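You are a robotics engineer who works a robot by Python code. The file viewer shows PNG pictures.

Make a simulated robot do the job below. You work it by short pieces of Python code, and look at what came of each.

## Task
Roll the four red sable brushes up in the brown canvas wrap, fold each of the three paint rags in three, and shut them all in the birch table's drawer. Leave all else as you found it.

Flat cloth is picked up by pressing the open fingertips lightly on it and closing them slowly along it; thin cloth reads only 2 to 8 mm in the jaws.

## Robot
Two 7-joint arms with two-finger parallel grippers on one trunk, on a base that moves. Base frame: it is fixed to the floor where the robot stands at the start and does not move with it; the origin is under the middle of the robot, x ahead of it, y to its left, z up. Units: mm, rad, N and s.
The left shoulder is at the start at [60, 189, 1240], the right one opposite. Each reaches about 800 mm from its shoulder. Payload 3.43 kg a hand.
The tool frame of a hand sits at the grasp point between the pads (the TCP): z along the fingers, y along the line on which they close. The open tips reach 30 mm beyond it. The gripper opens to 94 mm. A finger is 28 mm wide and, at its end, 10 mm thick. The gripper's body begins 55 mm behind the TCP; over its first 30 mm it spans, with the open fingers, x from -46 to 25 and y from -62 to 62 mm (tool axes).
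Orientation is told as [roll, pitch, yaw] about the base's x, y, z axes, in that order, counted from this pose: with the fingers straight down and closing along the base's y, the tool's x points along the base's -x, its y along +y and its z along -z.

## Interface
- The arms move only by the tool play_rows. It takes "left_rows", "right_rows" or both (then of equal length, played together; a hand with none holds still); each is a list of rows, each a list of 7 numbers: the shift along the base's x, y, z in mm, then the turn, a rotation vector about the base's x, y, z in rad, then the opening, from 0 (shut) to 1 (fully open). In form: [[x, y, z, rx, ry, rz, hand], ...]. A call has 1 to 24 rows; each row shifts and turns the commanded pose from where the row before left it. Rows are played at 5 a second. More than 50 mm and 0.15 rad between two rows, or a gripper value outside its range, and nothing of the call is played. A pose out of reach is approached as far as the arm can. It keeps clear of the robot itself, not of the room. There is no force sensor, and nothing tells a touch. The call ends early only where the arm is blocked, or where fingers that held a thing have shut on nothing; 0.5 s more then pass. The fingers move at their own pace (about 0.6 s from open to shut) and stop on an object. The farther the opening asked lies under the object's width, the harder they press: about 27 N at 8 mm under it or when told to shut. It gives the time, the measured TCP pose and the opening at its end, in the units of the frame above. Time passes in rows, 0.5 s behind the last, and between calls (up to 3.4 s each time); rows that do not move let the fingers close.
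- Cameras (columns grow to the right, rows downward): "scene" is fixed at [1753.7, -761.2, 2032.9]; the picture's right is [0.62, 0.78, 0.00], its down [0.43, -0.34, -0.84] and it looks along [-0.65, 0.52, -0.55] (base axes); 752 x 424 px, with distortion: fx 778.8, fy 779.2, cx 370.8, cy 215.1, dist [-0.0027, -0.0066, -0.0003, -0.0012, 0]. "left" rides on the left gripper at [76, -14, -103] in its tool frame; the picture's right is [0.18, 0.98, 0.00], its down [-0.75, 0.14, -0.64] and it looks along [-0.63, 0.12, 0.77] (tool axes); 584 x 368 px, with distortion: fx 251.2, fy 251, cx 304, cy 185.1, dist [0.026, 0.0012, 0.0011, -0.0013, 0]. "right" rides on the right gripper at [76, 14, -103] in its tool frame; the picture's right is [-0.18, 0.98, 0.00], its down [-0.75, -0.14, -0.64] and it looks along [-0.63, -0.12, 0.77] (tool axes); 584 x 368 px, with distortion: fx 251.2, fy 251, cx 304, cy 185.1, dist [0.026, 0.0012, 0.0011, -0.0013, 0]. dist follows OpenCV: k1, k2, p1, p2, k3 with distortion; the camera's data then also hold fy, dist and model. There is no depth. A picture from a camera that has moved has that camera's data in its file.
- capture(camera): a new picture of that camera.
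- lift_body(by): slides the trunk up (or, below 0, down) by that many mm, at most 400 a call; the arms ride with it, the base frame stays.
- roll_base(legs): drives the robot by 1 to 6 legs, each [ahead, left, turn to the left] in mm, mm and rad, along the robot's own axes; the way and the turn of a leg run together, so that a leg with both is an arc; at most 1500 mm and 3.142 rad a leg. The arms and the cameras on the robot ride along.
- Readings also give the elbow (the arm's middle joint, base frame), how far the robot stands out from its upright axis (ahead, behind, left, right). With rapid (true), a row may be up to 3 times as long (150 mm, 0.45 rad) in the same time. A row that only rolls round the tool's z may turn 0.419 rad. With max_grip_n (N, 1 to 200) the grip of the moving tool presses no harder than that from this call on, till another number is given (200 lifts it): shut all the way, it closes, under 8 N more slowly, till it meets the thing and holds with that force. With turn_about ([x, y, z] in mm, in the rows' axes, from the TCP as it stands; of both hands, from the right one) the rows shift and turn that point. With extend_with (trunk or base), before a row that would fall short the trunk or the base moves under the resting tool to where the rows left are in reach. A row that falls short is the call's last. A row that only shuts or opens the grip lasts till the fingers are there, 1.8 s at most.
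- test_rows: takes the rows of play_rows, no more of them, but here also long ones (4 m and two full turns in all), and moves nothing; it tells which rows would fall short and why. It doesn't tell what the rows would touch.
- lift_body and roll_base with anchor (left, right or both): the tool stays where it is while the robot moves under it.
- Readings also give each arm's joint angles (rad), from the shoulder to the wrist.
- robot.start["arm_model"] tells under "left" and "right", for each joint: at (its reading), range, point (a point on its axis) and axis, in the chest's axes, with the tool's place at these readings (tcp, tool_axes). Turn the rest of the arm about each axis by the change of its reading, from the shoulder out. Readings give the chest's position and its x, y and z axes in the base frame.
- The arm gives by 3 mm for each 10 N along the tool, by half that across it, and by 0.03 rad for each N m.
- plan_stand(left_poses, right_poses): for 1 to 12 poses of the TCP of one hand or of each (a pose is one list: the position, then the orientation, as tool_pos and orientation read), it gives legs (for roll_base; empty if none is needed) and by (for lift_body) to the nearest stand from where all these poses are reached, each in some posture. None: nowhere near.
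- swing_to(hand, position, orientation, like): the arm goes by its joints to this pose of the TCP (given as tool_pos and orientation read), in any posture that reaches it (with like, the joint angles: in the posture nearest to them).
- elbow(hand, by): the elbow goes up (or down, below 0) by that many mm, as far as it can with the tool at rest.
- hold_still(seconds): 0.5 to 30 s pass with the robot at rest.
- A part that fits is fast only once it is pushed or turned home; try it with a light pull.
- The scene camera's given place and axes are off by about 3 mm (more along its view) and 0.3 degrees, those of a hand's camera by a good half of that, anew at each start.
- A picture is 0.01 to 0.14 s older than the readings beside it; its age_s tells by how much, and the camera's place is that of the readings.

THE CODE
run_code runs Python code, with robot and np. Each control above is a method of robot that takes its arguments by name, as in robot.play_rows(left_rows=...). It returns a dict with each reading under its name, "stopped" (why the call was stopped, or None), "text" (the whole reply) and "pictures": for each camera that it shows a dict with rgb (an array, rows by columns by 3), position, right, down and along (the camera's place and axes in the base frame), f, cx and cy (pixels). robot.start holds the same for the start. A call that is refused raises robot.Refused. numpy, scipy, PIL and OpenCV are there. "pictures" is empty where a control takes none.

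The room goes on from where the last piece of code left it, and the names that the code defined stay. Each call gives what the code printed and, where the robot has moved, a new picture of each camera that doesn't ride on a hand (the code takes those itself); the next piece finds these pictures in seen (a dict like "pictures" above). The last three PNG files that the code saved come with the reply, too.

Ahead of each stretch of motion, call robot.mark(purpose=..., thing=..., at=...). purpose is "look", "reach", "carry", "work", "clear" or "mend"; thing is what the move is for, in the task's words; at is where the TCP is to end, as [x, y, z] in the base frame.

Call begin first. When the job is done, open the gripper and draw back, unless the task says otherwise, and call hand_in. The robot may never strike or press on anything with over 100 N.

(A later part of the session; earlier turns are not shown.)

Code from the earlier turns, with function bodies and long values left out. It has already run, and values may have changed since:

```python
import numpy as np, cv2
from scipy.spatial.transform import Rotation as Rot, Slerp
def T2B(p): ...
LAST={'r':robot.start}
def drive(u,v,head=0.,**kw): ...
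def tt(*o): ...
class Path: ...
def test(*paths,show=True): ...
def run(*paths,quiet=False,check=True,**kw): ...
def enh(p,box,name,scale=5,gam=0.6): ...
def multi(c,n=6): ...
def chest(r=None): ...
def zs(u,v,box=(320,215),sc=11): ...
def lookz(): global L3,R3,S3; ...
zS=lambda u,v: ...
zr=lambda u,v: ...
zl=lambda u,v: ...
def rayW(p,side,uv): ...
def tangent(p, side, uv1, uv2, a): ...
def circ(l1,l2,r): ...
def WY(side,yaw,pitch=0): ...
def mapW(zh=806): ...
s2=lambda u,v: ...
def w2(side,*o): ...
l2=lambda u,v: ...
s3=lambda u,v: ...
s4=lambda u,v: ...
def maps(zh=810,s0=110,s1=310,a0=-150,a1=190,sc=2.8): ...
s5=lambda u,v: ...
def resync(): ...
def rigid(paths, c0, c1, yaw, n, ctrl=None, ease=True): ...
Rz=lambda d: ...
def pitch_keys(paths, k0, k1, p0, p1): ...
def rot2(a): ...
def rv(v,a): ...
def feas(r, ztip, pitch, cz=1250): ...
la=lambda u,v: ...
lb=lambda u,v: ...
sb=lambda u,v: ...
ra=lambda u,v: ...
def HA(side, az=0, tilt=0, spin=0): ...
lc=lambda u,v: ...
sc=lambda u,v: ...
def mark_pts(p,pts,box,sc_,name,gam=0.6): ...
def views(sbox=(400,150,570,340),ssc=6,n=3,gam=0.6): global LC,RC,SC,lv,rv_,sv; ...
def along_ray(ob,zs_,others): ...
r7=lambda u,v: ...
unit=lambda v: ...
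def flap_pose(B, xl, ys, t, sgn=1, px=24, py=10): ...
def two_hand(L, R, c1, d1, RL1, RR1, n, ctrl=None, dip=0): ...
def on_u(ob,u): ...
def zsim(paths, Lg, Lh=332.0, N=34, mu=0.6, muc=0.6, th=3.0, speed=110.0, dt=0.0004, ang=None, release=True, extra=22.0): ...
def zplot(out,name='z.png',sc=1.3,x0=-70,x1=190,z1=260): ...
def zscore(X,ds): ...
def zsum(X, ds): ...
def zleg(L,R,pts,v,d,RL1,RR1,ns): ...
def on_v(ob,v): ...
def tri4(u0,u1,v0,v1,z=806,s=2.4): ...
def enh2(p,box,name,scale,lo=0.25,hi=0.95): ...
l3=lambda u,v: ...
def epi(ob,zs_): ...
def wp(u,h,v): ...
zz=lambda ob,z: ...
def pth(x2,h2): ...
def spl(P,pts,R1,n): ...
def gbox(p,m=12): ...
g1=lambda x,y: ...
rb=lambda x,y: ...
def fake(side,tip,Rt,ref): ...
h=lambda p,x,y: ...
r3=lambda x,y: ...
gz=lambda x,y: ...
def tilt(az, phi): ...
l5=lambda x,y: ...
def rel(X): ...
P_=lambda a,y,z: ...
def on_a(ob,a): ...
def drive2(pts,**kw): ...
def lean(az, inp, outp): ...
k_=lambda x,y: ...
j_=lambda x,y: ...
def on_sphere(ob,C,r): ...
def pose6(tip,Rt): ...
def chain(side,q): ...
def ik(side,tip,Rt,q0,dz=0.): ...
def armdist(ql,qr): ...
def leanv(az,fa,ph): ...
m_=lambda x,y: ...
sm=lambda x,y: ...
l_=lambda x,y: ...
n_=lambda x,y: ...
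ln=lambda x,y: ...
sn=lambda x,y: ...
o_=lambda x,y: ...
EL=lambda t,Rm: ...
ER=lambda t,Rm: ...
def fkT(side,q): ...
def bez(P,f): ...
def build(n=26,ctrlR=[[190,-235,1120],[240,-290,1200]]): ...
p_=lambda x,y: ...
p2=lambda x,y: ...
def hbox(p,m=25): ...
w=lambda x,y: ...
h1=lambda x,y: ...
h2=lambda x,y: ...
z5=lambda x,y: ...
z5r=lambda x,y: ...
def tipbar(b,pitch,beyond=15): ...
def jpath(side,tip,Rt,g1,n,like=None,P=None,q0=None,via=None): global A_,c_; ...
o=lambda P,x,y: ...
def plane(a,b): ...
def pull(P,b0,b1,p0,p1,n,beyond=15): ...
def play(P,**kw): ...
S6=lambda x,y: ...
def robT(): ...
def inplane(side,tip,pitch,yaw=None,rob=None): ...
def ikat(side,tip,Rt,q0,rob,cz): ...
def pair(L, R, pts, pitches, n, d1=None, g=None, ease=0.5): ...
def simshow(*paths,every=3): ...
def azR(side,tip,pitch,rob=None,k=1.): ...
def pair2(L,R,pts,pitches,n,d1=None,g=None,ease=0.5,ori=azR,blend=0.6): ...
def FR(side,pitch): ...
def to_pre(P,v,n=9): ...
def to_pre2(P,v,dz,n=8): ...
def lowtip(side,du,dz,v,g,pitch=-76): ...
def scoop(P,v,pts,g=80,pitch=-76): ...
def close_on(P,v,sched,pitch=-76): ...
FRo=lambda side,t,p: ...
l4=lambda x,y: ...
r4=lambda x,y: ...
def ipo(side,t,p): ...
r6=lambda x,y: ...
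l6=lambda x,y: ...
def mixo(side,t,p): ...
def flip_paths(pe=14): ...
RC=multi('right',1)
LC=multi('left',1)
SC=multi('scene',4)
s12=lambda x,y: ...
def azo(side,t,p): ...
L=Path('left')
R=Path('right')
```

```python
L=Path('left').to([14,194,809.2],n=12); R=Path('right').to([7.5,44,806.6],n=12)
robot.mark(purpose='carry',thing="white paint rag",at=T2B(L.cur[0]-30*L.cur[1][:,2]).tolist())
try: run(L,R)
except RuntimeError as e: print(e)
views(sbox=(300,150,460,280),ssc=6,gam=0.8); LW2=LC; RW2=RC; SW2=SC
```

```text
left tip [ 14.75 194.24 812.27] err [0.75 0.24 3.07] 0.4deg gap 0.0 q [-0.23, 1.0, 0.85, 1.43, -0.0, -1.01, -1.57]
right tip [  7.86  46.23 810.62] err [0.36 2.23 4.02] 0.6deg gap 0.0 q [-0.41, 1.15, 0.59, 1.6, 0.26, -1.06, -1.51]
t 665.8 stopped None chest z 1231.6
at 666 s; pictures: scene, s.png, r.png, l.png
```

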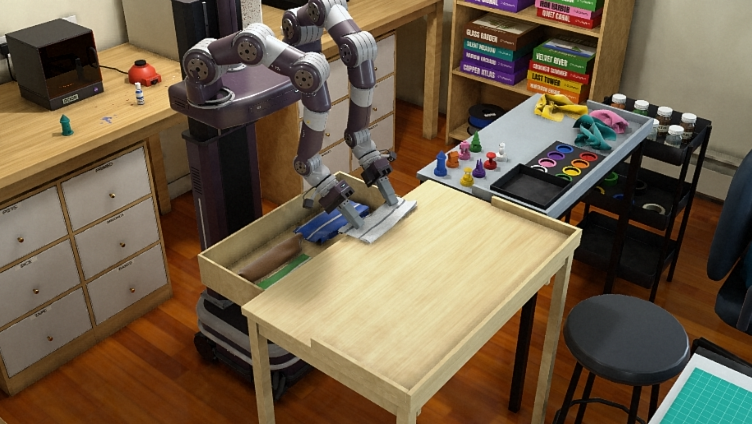

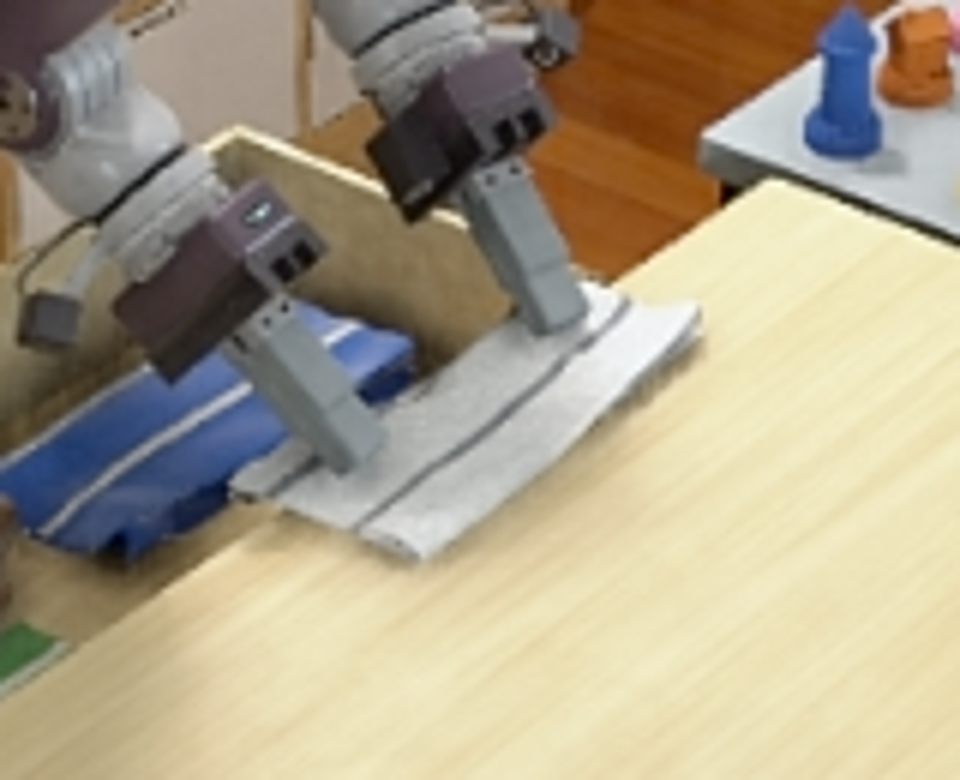

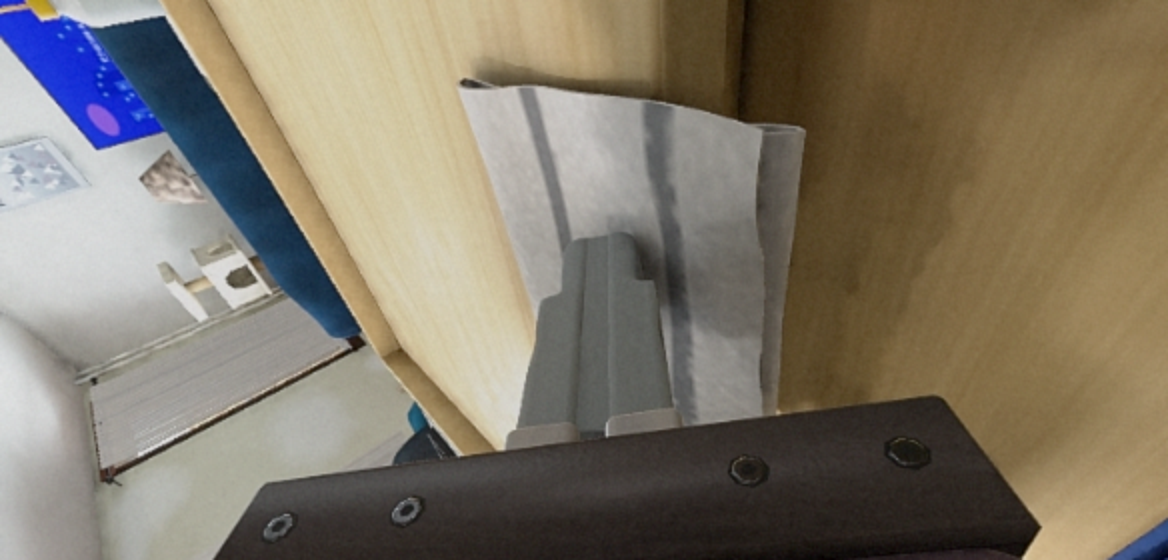

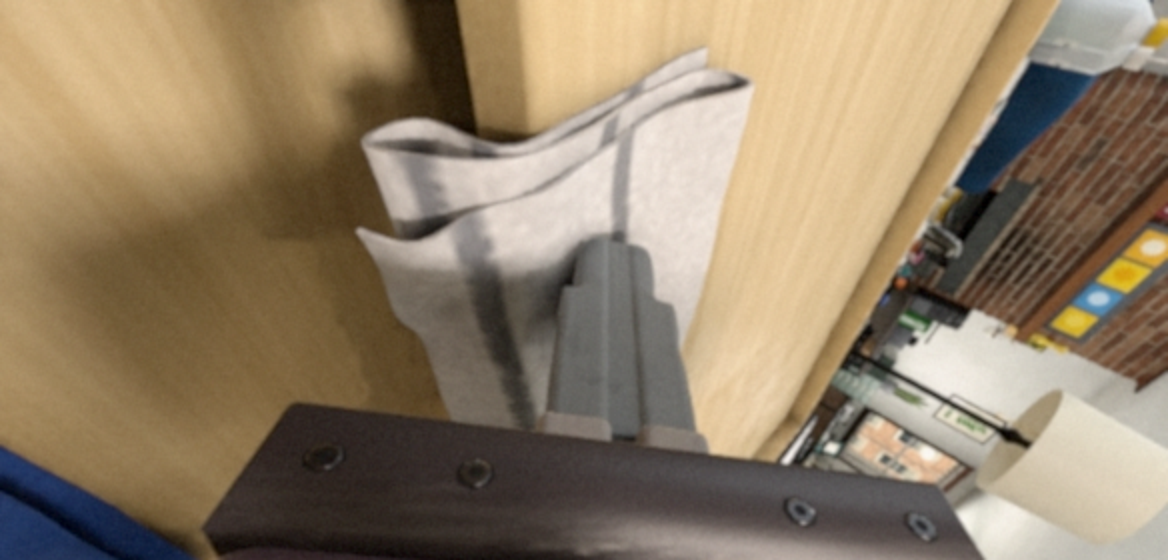

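```python
print('edge R',zz(rv_(662,5),801),zz(rv_(660,85),801),'L',zz(lv(520,5),803),zz(lv(530,130),803))
L=Path('left').by([1,0,12],n=1,ease=False); R=Path('right').by([1,0,12],n=1,ease=False)
pair2(L,R,[(-8,119,839),(-36,119,846),(-60,119,828),(-57,119,799)],[-49,-54,-62,-71,-76],9,d1=(7,152,2),g=80,ori=FRo,ease=0.3,blend=0.7)
robot.mark(purpose='reach',thing="white paint rag",at=T2B(np.array([-38,195,810])).tolist())
if test(L,R):
    try: run(L,R)
    except RuntimeError as e: print(e)
    views(sbox=(280,140,450,280),ssc=6,gam=0.8); LW3=LC; RW3=RC; SW3=SC
```

```text
edge R [ -9. -19. 801.] [ -8.  -5. 801.] L [ -3. 265. 803.] [ -3. 243. 803.]
every row is in reach
STOPPED stopped in row 9 (right hand): the arm was blocked; the commanded pose is now the measured one
left tip [-58.14 198.91 829.6 ] err [-4.64  3.91 29.6 ] 5.9deg gap 79.7 q [-0.48, 1.0, 1.34, 1.15, 0.37, -1.55, -1.44]
right tip [-63.57  41.89 828.84] err [-3.07 -1.11 30.84] 5.6deg gap 79.9 q [-0.64, 1.28, 0.81, 1.55, 0.52, -1.66, -1.31]
t 668.9 stopped stopped in row 9 (right hand): the arm was blocked; the commanded pose is now the measured one chest z 1226.2
time: 668.9
left_tool_pos: [178.6, 484.2, 839.8]
left_orientation: [1.224, 0.0, -1.442]
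left_finger_gap: 79.7
left_joint angles: [-0.48, 1.002, 1.339, 1.148, 0.367, -1.546, -1.44]
left_elbow: [43.9, 443.9, 1176.9]
right_tool_pos: [208.0, 324.7, 838.9]
right_orientation: [-1.229, -0.002, 1.879]
right_finger_gap: 79.9
right_joint angles: [-0.644, 1.285, 0.805, 1.55, 0.52, -1.66, -1.314]
right_elbow: [87.1, 340.0, 1162.0]
left joints allow a turn about the tool's z of: [0.0, -4.363]
right joints allow a turn about the tool's z of: [4.363, -1.745]
trunk travel left (down, up): [-798.0, 192.0]
robo
stopped
at 669 s; pictures: scene, s.png, r.png, l.png
```

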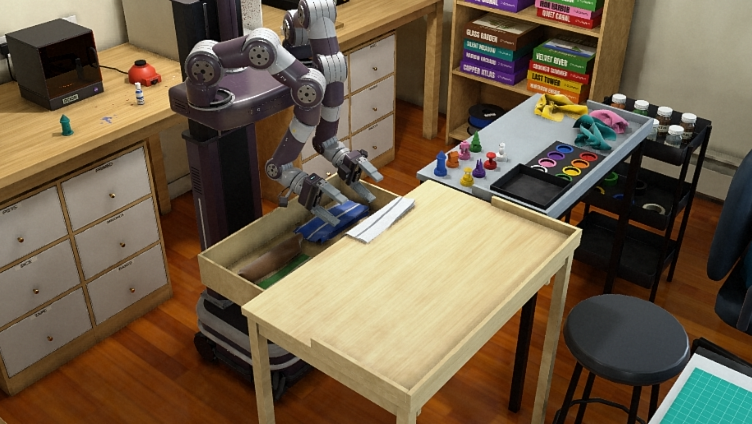

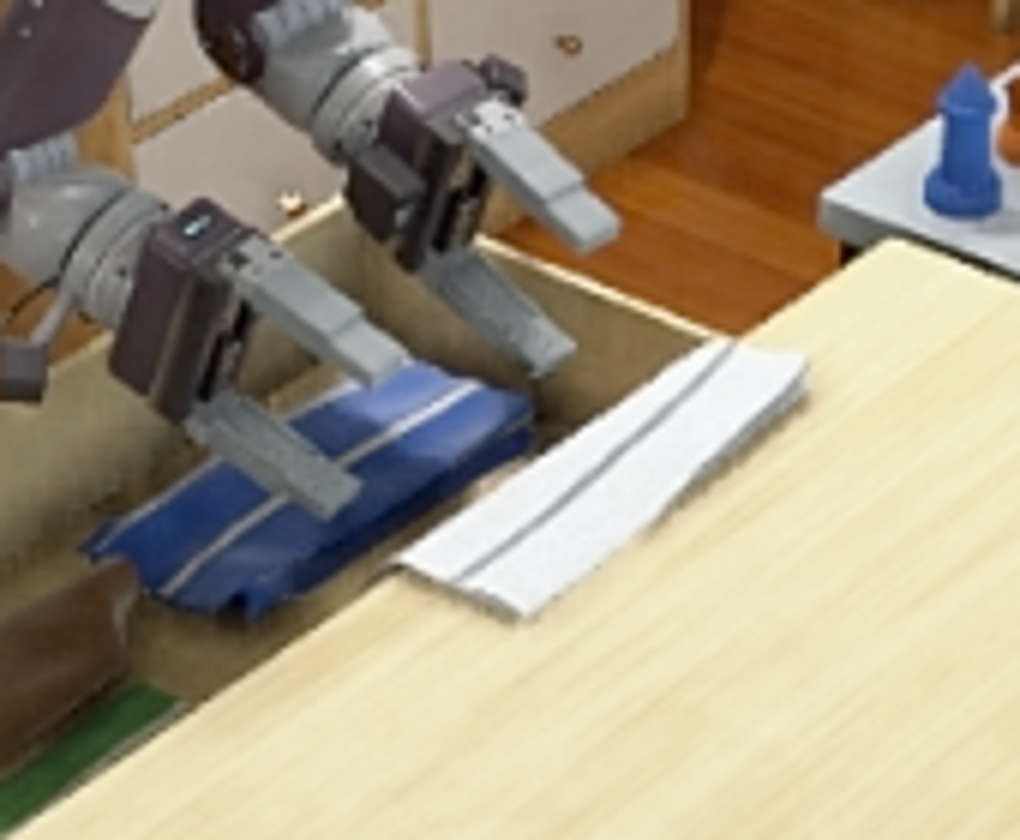

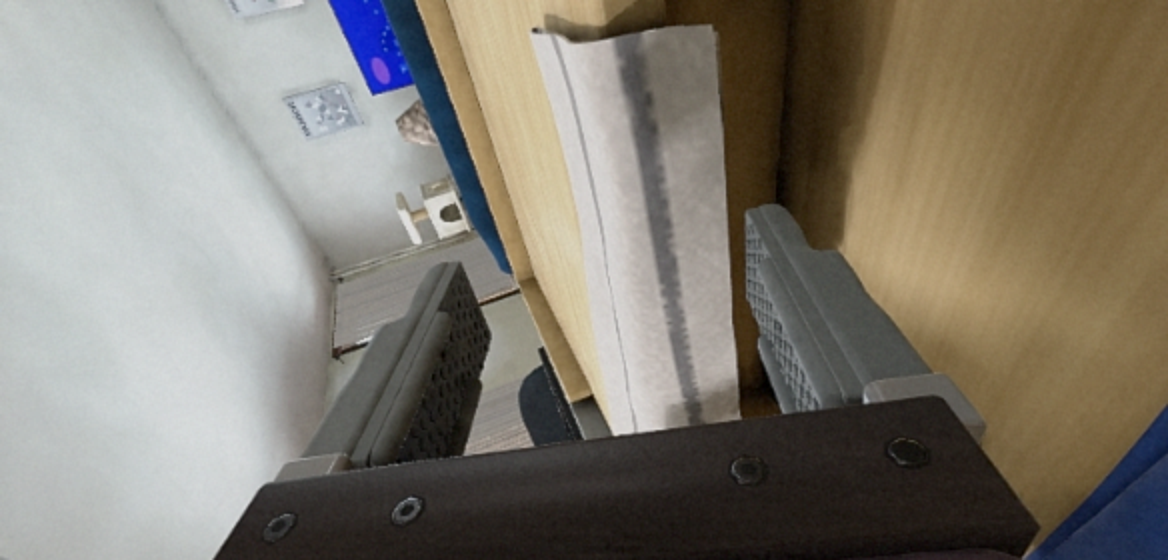

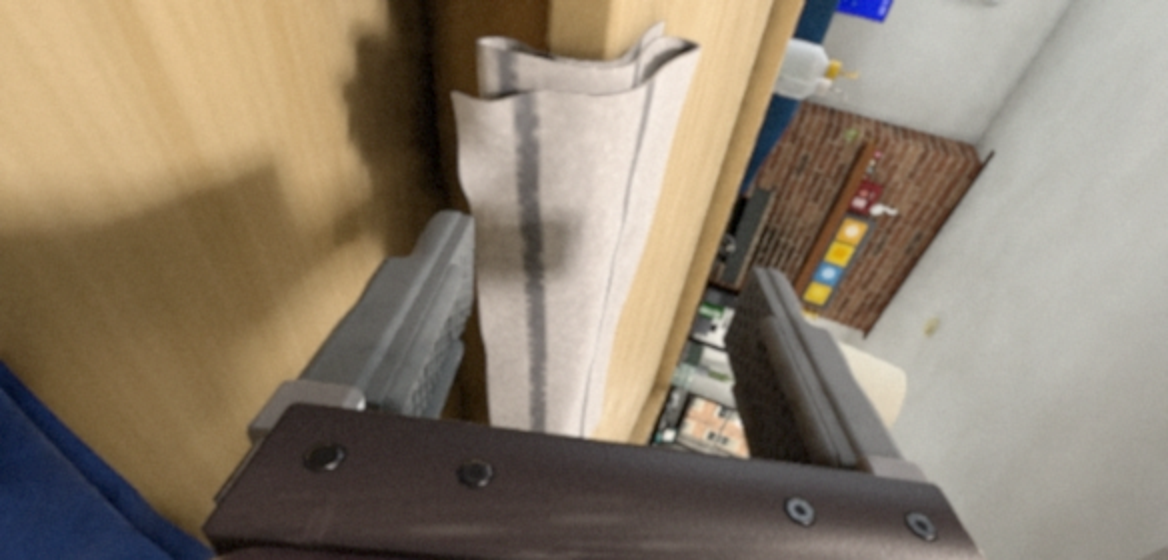

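```python
qL=LAST['r']['left_joint angles']; qR=LAST['r']['right_joint angles']
print('now',armdist(qL,qR),'blue pre',armdist([-0.62,1.45,0.74,1.29,0.51,-1.62,-1.4],[-0.34,1.47,0.79,1.34,0.23,-1.76,-1.46]),'green pre',armdist([-0.14,1.5,0.75,1.44,0.06,-1.88,-1.54],[-0.86,1.58,0.45,1.5,0.73,-1.61,-1.31]))
print(chain('left',qL).round(0)); print(chain('right',qR).round(0))
print(LAST['r']['text'][600:1200])
for rob in ((-484,107),(-520,107),(-540,107)):
    pl_=(-54,197,800); pr_=(-61,41,798)
    a,ea=ikat('left',pl_,FR('left',-76),[-0.5,1.4,0.8,1.3,0.4,-1.6,-1.4],rob,1227); b,eb=ikat('right',pr_,FR('right',-76),qR,rob,1227); print(rob,a.round(2),b.round(2),armdist(a,b).round(0))
for u in (-12,-22,-32): print(u,'L edge',[on_u(lv(*p),u).round(0)[1:] for p in [(452,92),(468,200),(480,320),(490,420)]],'R edge',[on_u(rv_(*p),u).round(0)[1:] for p in [(716,28),(724,150),(732,300),(739,415)]])
print('far',zz(rv_(532,30),806),zz(lv(698,44),815),'corner tri',tt(lv(452,92),(LW2,*zs(357,228,(0,0),2))))
print('table face L',on_u(lv(551,20),-2).round(0),on_u(lv(610,20),-2).round(0),'R',on_u(rv_(665,5),-8).round(0),on_u(rv_(603,5),-8).round(0))
```

```text
now 112.0983409717322 blue pre 137.41894867690985 green pre 137.70629086989183
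[[  58.  187.  -99.]
 [  58.  187.    1.]
 [ 177.  125.   86.]
 [ 257.   84.  -49.]
 [ 260.   82. -142.]
 [ 204.  112. -315.]
 [ 270.  106. -339.]
 [ 396.   95. -385.]]
[[  58. -191. -100.]
 [  58. -191.    0.]
 [ 180.  -99.   45.]
 [ 277.  -27.  -63.]
 [ 268.  -33. -156.]
 [ 198.  -86. -318.]
 [ 264.  -80. -341.]
 [ 390.  -68. -386.]]
t x, y, heading: [-189.9, 306.7, 0.218]
stands out: [440.0, 260.0, 280.0, 280.0]
chest position: [-188.5, 305.0, 1226.2]
chest axes: [[0.9763, 0.2165, -0.0012], [-0.2165, 0.9763, -0.0002], [0.0011, 0.0005, 1.0]]
stopped in row 9 (right hand): the arm was blocked; the commanded pose is now the measured one
(-484, 107) [-0.49  1.45  0.86  1.29  0.39 -1.75 -1.39] [-0.64  1.49  0.76  1.35  0.53 -1.72 -1.34] 106.0
(-520, 107) [-0.4   1.44  0.8   1.26  0.3  -1.68 -1.46] [-0.53  1.49  0.71  1.32  0.42 -1.67 -1.42] 140.0
(-540, 107) [-0.36  1.44  0.77  1.24  0.27 -1.63 -1.49] [-0.49  1.49  0.68  1.3   0.37 -1.62 -1.45] 153.0
-12 L edge [array([222., 749.]), array([183., 753.]), array([121., 757.]), array([ 47., 762.])] R edge [array([ -1., 763.]), array([ 40., 760.]), array([115., 755.]), array([209., 748.])]
-22 L edge [array([226., 755.]), array([189., 759.]), array([131., 763.]), array([ 61., 768.])] R edge [array([ -3., 769.]), array([ 35., 766.]), array([106., 761.]), array([195., 754.])]
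-32 L edge [array([230., 762.]), array([195., 766.]), array([141., 769.]), array([ 75., 774.])] R edge [array([ -5., 774.]), array([ 30., 771.]), array([ 97., 767.]), array([180., 761.])]
far [ 75.   2. 806.] [ 72. 240. 815.] corner tri (array([-34.51, 224.65, 768.16]), [7.4, 7.4])
table face L [ -2. 249. 780.] [ -2. 253. 800.] R [ -8. -10. 779.] [ -8. -14. 800.]
at 669 s; pictures: none, as the robot has not moved
```

```python
robot.mark(purpose='mend',thing="white paint rag",at=T2B(np.array([-86,199,840])).tolist())
drive(-528,107,anchor='both'); resync(); c_,A_=chest()
print(armdist(LAST['r']['left_joint angles'],LAST['r']['right_joint angles']))
EDGE={'left':-2.,'right':-8.}
LC=multi('left',1); RC=multi('right',1); lv=lambda u,v,S=LC:(S,*zs(u,v,(0,0),2)); rv_=lambda u,v,S=RC:(S,*zs(u,v,(0,0),2))
enh(RC,(0,0,584,260),'r.png',2,gam=0.7); enh(LC,(0,0,584,260),'l.png',2,gam=0.7)
```

```text
left tip [-56.92 198.4  829.4 ] err [0. 0. 0.] 0.0deg gap 79.7 q [-0.38, 1.02, 1.26, 1.11, 0.27, -1.45, -1.5]
right tip [-62.25  42.43 828.79] err [0. 0. 0.] 0.0deg gap 79.9 q [-0.52, 1.28, 0.74, 1.5, 0.4, -1.58, -1.41]
t 670.6 stopped None chest z 1226.1
robot T [-526.73  102.68    0.  ] 0.0
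147.149764234289
at 671 s; pictures: scene, r.png, l.png
```

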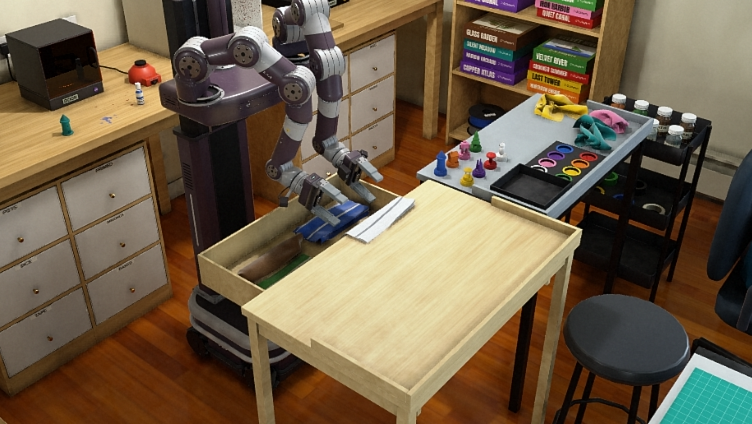

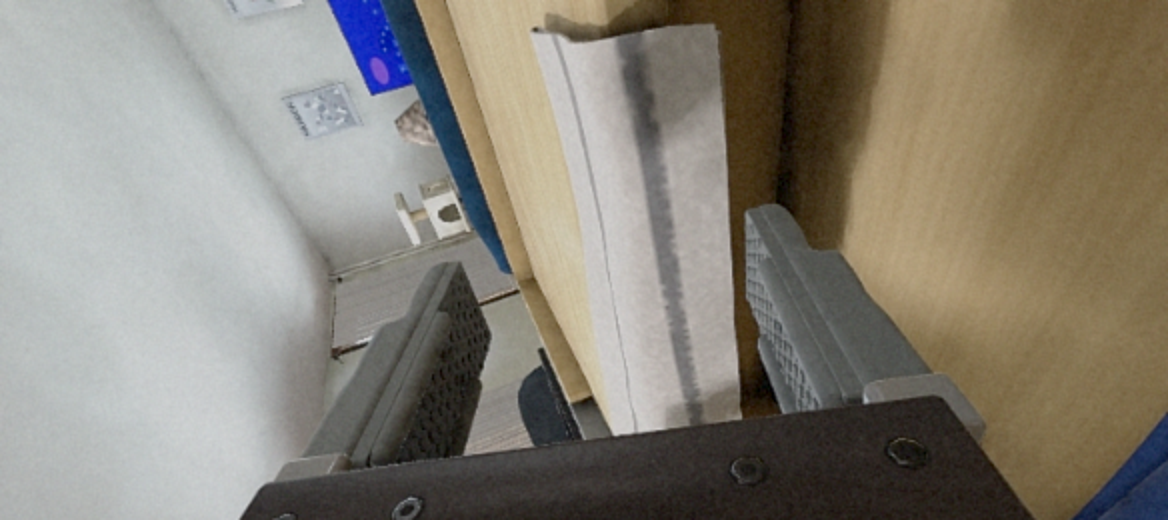

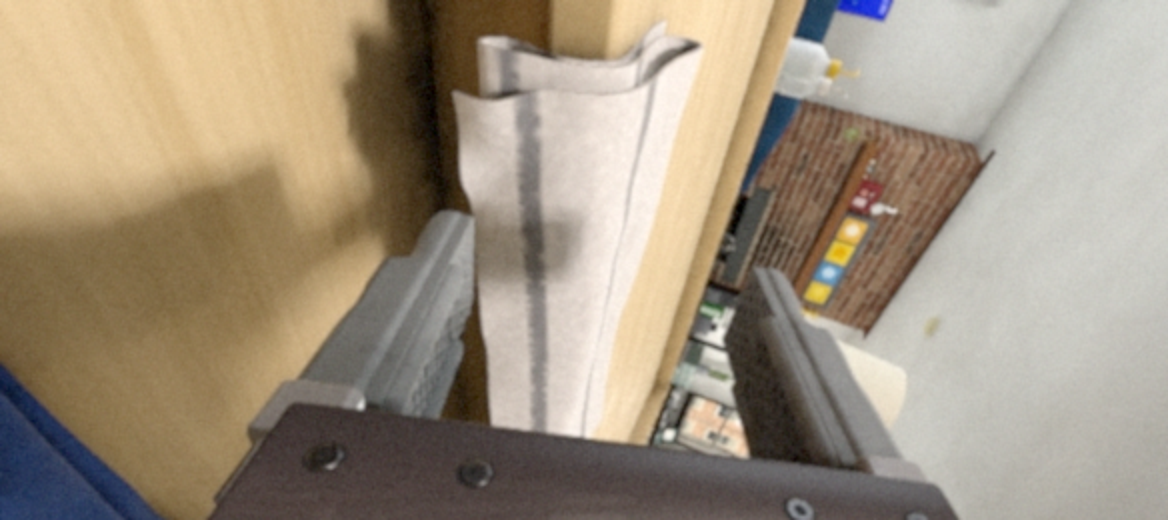

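```python
robot.mark(purpose='reach',thing="white paint rag",at=T2B(np.array([-38,192,810])).tolist())
pts=[(-52,-52,3),(12,-53,3),(11,-43,1),(4,-35,1),(-4,-29,1),(-7,-22,1)]
L=scoop(Path('left'),192,pts); R=scoop(Path('right'),41,pts)
simshow(L,R,every=5)
if test(L,R):
    try: run(L,R)
    except RuntimeError as e: print(e)
    views(sbox=(280,140,450,280),ssc=6,gam=0.8); LW4=LC; RW4=RC; SW4=SC
```

```text
left
[[-0.33  1.37  1.05  0.79  0.24 -1.39 -1.55  0.  ]
 [-0.32  1.21  1.11  0.89  0.23 -1.4  -1.55  0.  ]]
right
[[-0.42  1.54  0.6   1.19  0.3  -1.51 -1.51  0.  ]
 [-0.41  1.42  0.64  1.3   0.3  -1.53 -1.51  0.  ]]
armdist 150.0
every row is in reach
left tip [ -0.23 191.83 820.3 ] err [-0.87  0.67  1.49] 0.2deg gap 79.7 q [-0.33, 1.2, 1.12, 0.91, 0.23, -1.41, -1.55]
right tip [ -6.46  42.41 818.73] err [-1.08  0.4   1.92] 0.1deg gap 79.9 q [-0.41, 1.4, 0.66, 1.3, 0.3, -1.54, -1.51]
t 672.9 stopped None chest z 1226.1
at 673 s; pictures: scene, s.png, r.png, l.png
```

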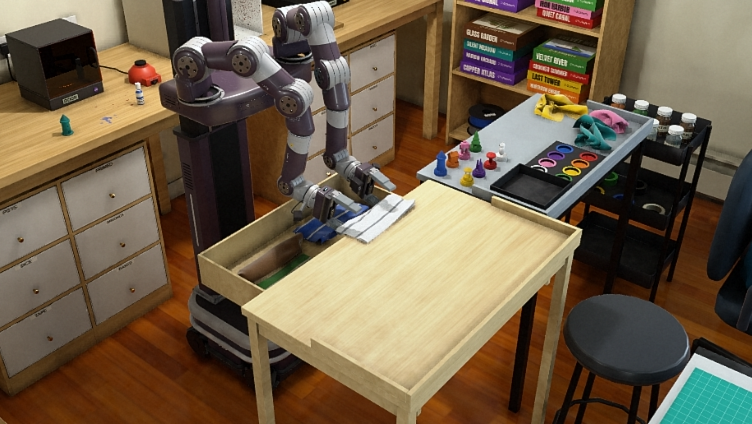

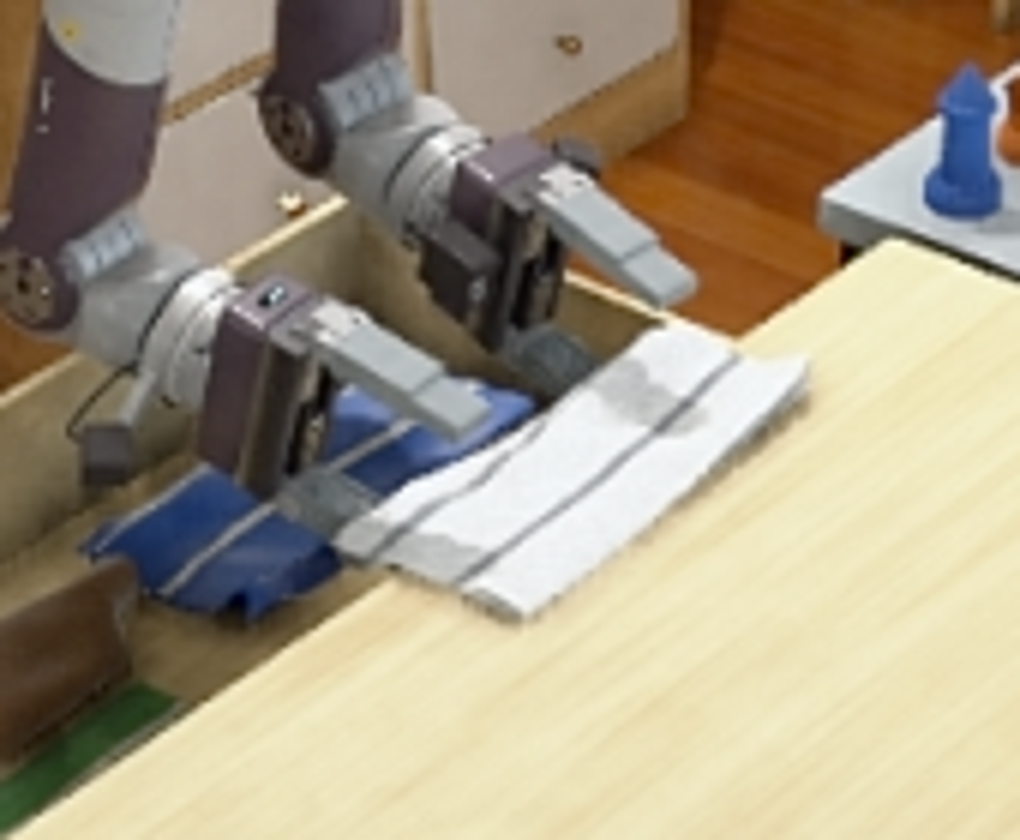

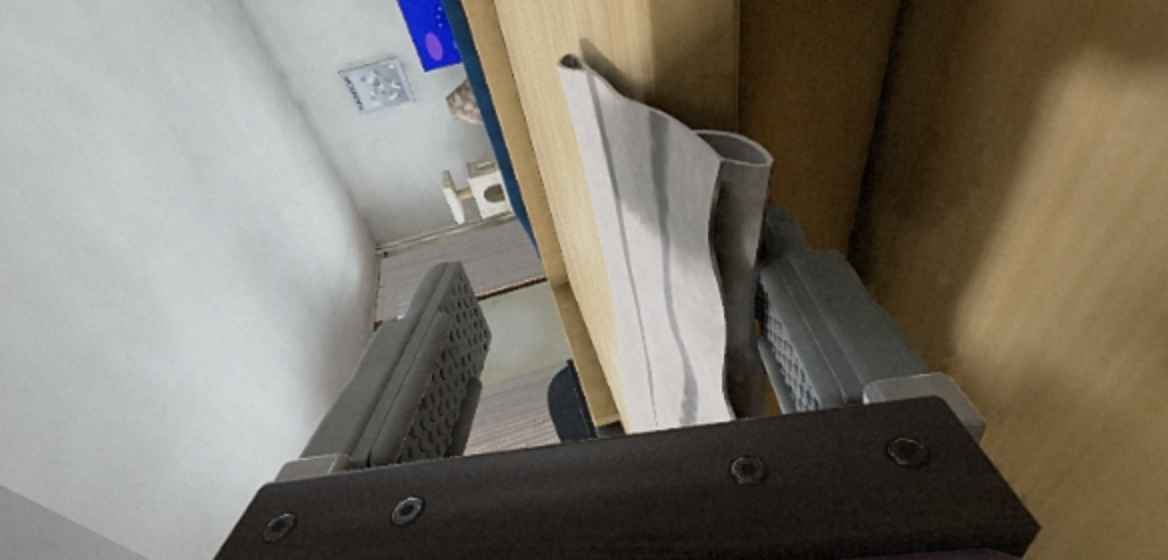

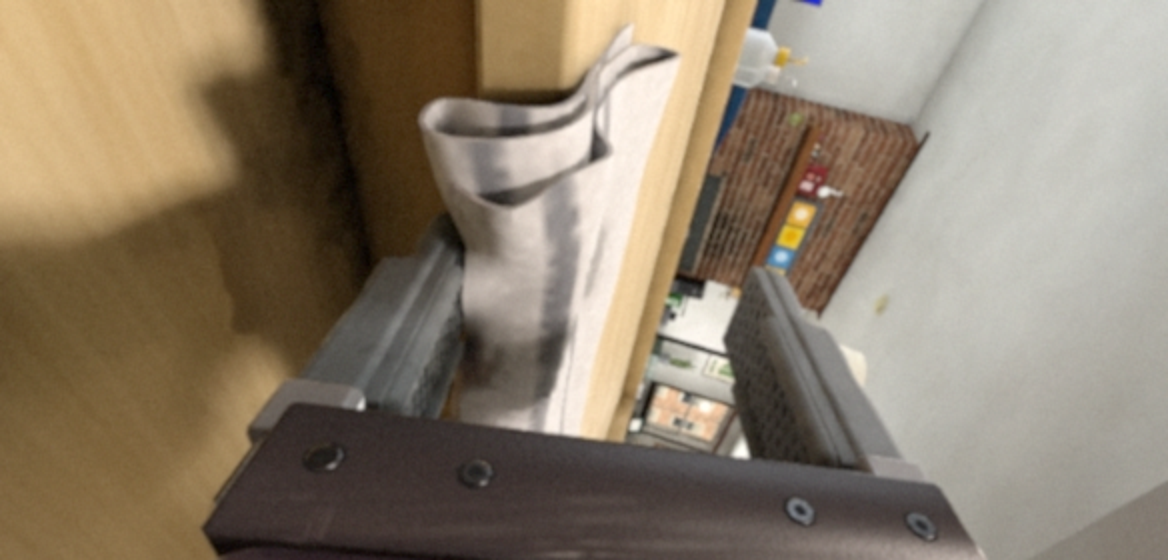

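```python
sl=[(-10,-17,70),(-13,-12,56),(-14,-8,42),(-13,-4,28),(-12,-2,12),(-11,-2,0)]
sr=[(-8,-17,70),(-9,-12,56),(-9,-8,42),(-9,-4,28),(-9,-2,12),(-9,-2,0)]
L=close_on(Path('left'),192,sl).wait(3); R=close_on(Path('right'),41,sr).wait(3)
try: run(L,R,max_grip_n=18)
except RuntimeError as e: print(e)
views(sbox=(280,140,450,280),ssc=6,gam=0.8); LW5=LC; RW5=RC; SW5=SC
```

```text
left tip [-13.1  192.8  803.99] err [-0.82  0.86  1.08] 0.1deg gap 14.9 q [-0.34, 1.27, 1.11, 0.87, 0.25, -1.44, -1.54]
right tip [-16.97  41.25 802.5 ] err [-0.69  0.17  1.59] 0.2deg gap 19.0 q [-0.43, 1.46, 0.66, 1.26, 0.31, -1.55, -1.49]
t 675.3 stopped None chest z 1226.1
at 676 s; pictures: scene, s.png, r.png, l.png
```

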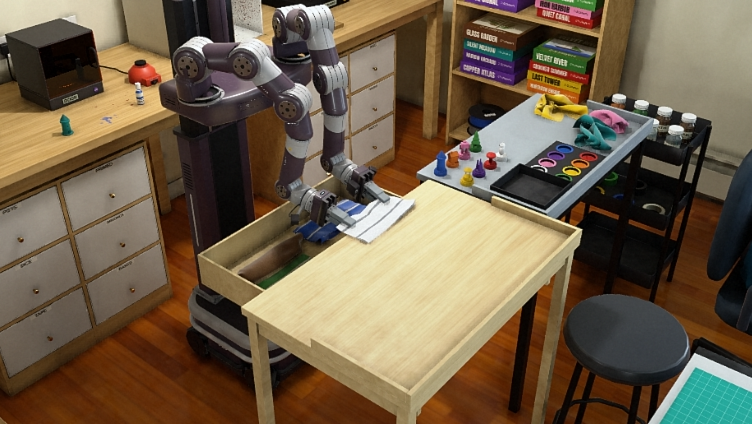

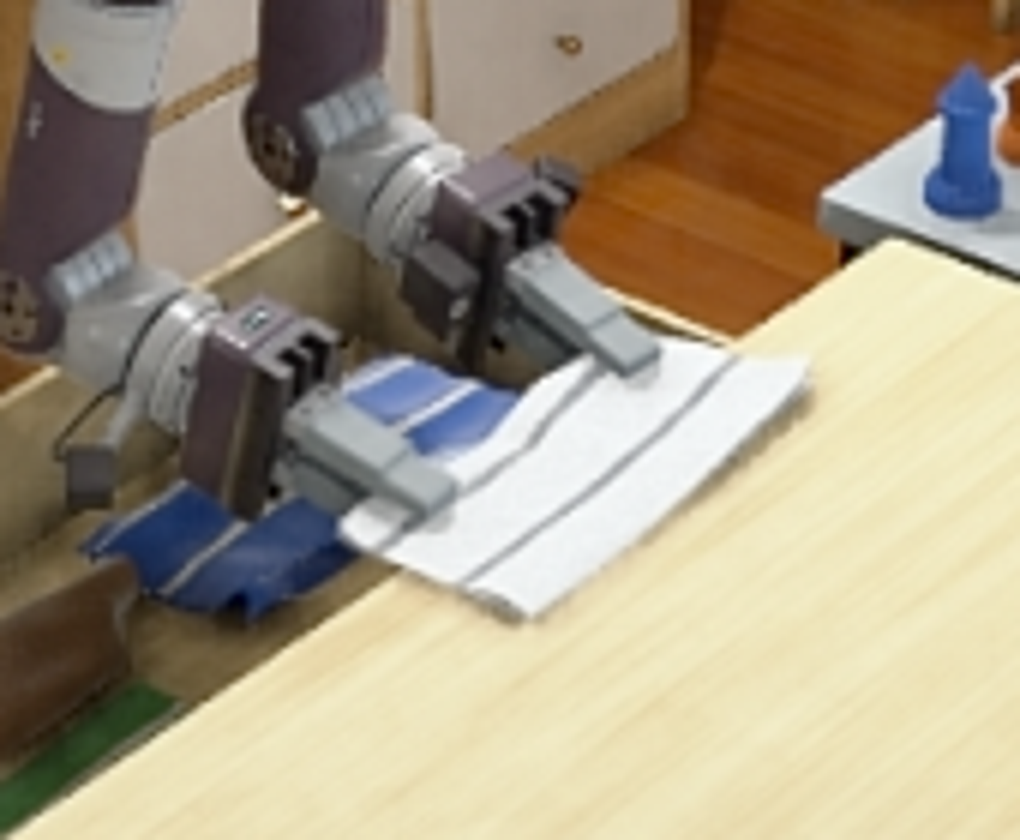

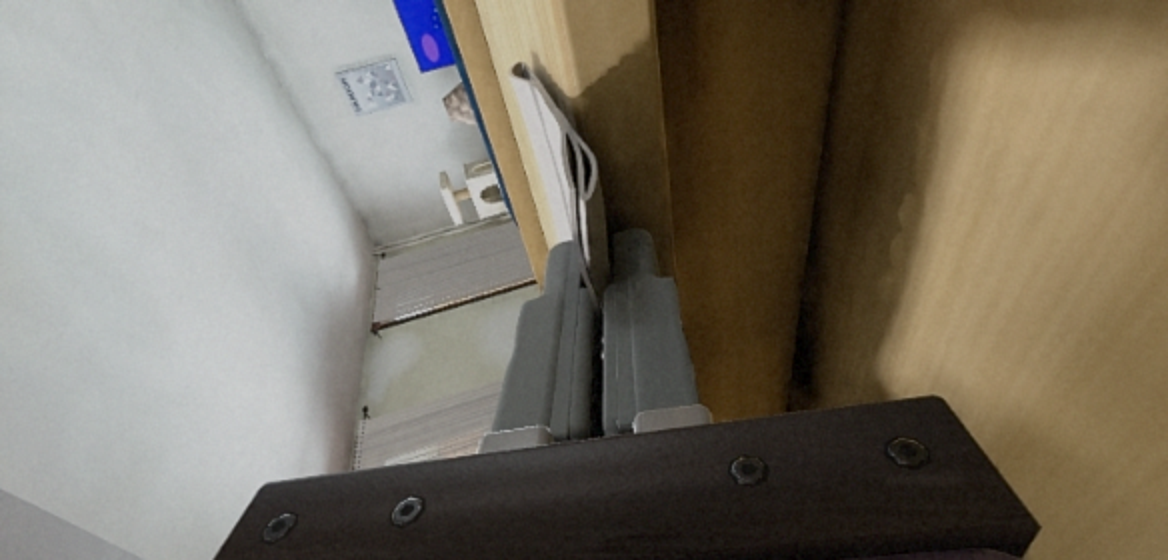

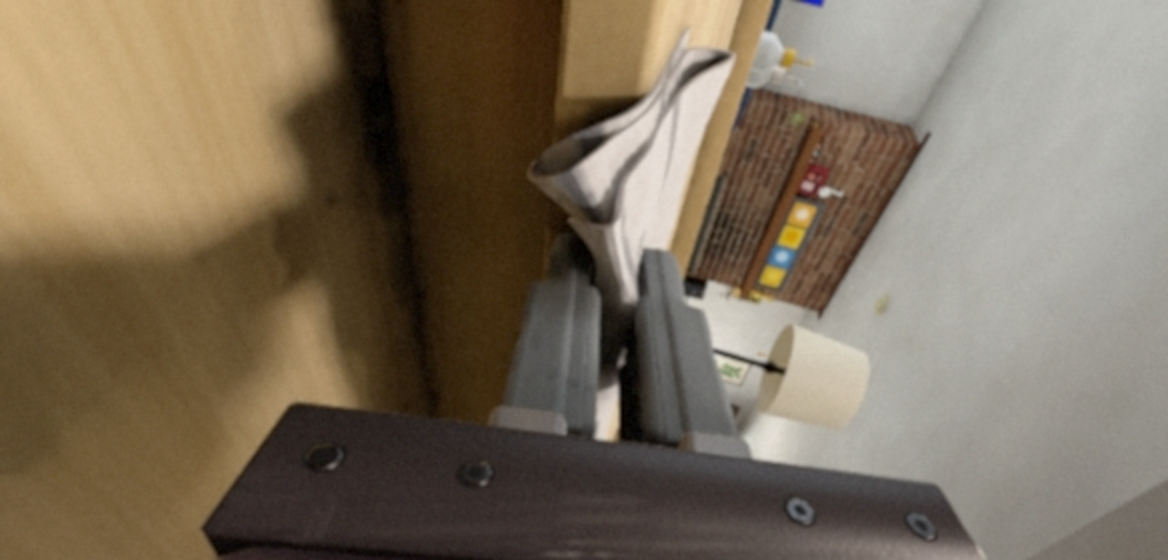

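```python
L=Path('left').grip(0,1); R=Path('right').grip(0,1)
try: run(L,R)
except RuntimeError as e: print(e)
robot.mark(purpose='carry',thing="white paint rag",at=T2B(np.array([-115,192,721])).tolist())
if min(LAST['r']['left_finger_gap'],LAST['r']['right_finger_gap'])>1.5:
    L=Path('left'); R=Path('right'); c=(L.cur[0]+R.cur[0])/2; d=L.cur[0]-R.cur[0]
    pair2(L,R,[c+[-7,0,40],c+[-20,0,66],c+[-32,0,52],c+[-20,0,-8]],[-76,-62,-50,-46,-50],15,d1=d+[1,-2,0],ori=FRo,ease=0.7)
    simshow(L,R,every=5)
    try: run(L,R)
    except RuntimeError as e: print(e)
    views(sbox=(280,140,450,280),ssc=6,gam=0.8); SW6=SC
```

```text
left tip [-13.51 192.38 804.06] err [-1.23  0.44  1.15] 0.1deg gap 13.4 q [-0.34, 1.27, 1.11, 0.87, 0.25, -1.43, -1.54]
right tip [-16.71  41.09 802.74] err [-0.43  0.01  1.83] 0.3deg gap 7.0 q [-0.42, 1.46, 0.66, 1.26, 0.31, -1.55, -1.49]
t 676.3 stopped None chest z 1226.1
left
[[-0.33  0.85  1.17  1.21  0.23 -1.16 -1.55  0.  ]
 [-0.34  0.76  1.14  1.33  0.23 -0.92 -1.54  0.  ]
 [-0.32  0.94  1.1   1.17  0.22 -0.94 -1.55  0.  ]]
right
[[-0.42  1.12  0.68  1.58  0.28 -1.3  -1.5   0.  ]
 [-0.43  1.04  0.65  1.69  0.28 -1.05 -1.49  0.  ]
 [-0.41  1.18  0.62  1.53  0.27 -1.06 -1.51  0.  ]]
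armdist 158.0
left tip [-32.1  190.97 795.63] err [-0.32  0.03  0.72] 0.3deg gap 13.7 q [-0.33, 0.93, 1.1, 1.19, 0.23, -0.94, -1.55]
right tip [-37.14  42.19 794.32] err [-0.36  0.11  1.41] 0.3deg gap 7.0 q [-0.4, 1.16, 0.64, 1.53, 0.26, -1.07, -1.5]
t 679.9 stopped None chest z 1226.1
at 681 s; pictures: scene, s.png, r.png, l.png
```

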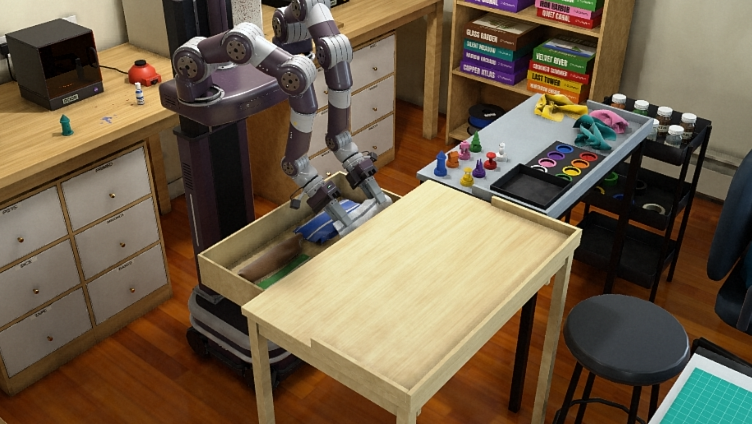

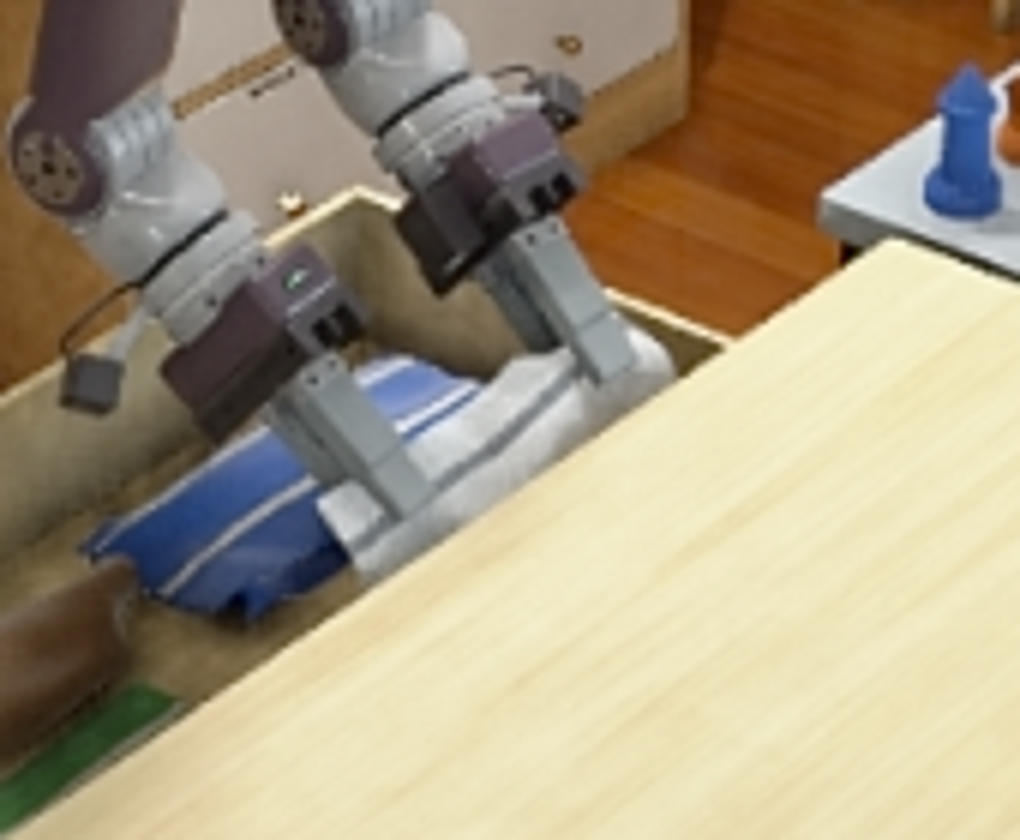

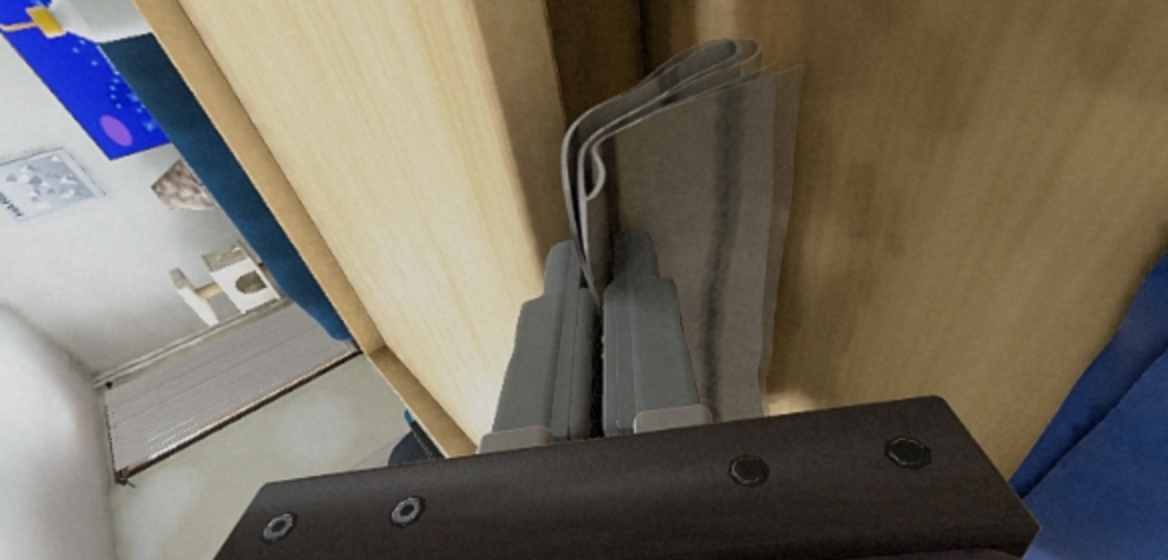

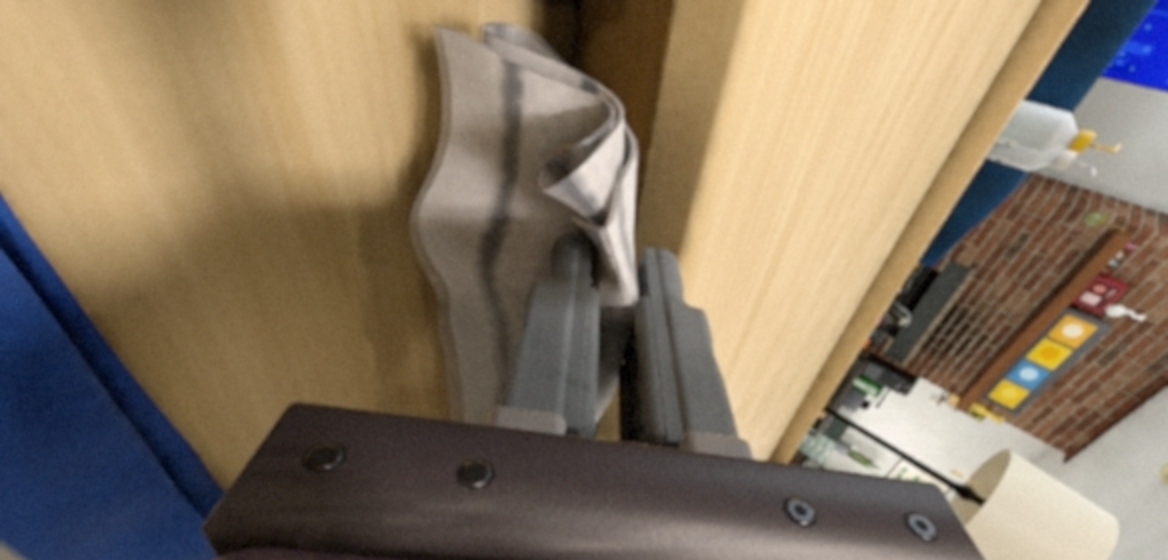

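```python
RC=multi('right',2); LC=multi('left',2); LW6=LC; RW6=RC
enh(RC,(200,0,480,230),'r.png',4,gam=0.6); enh(LC,(150,0,430,230),'l.png',4,gam=0.6)
```

```text
at 682 s; pictures: r.png, l.png
```

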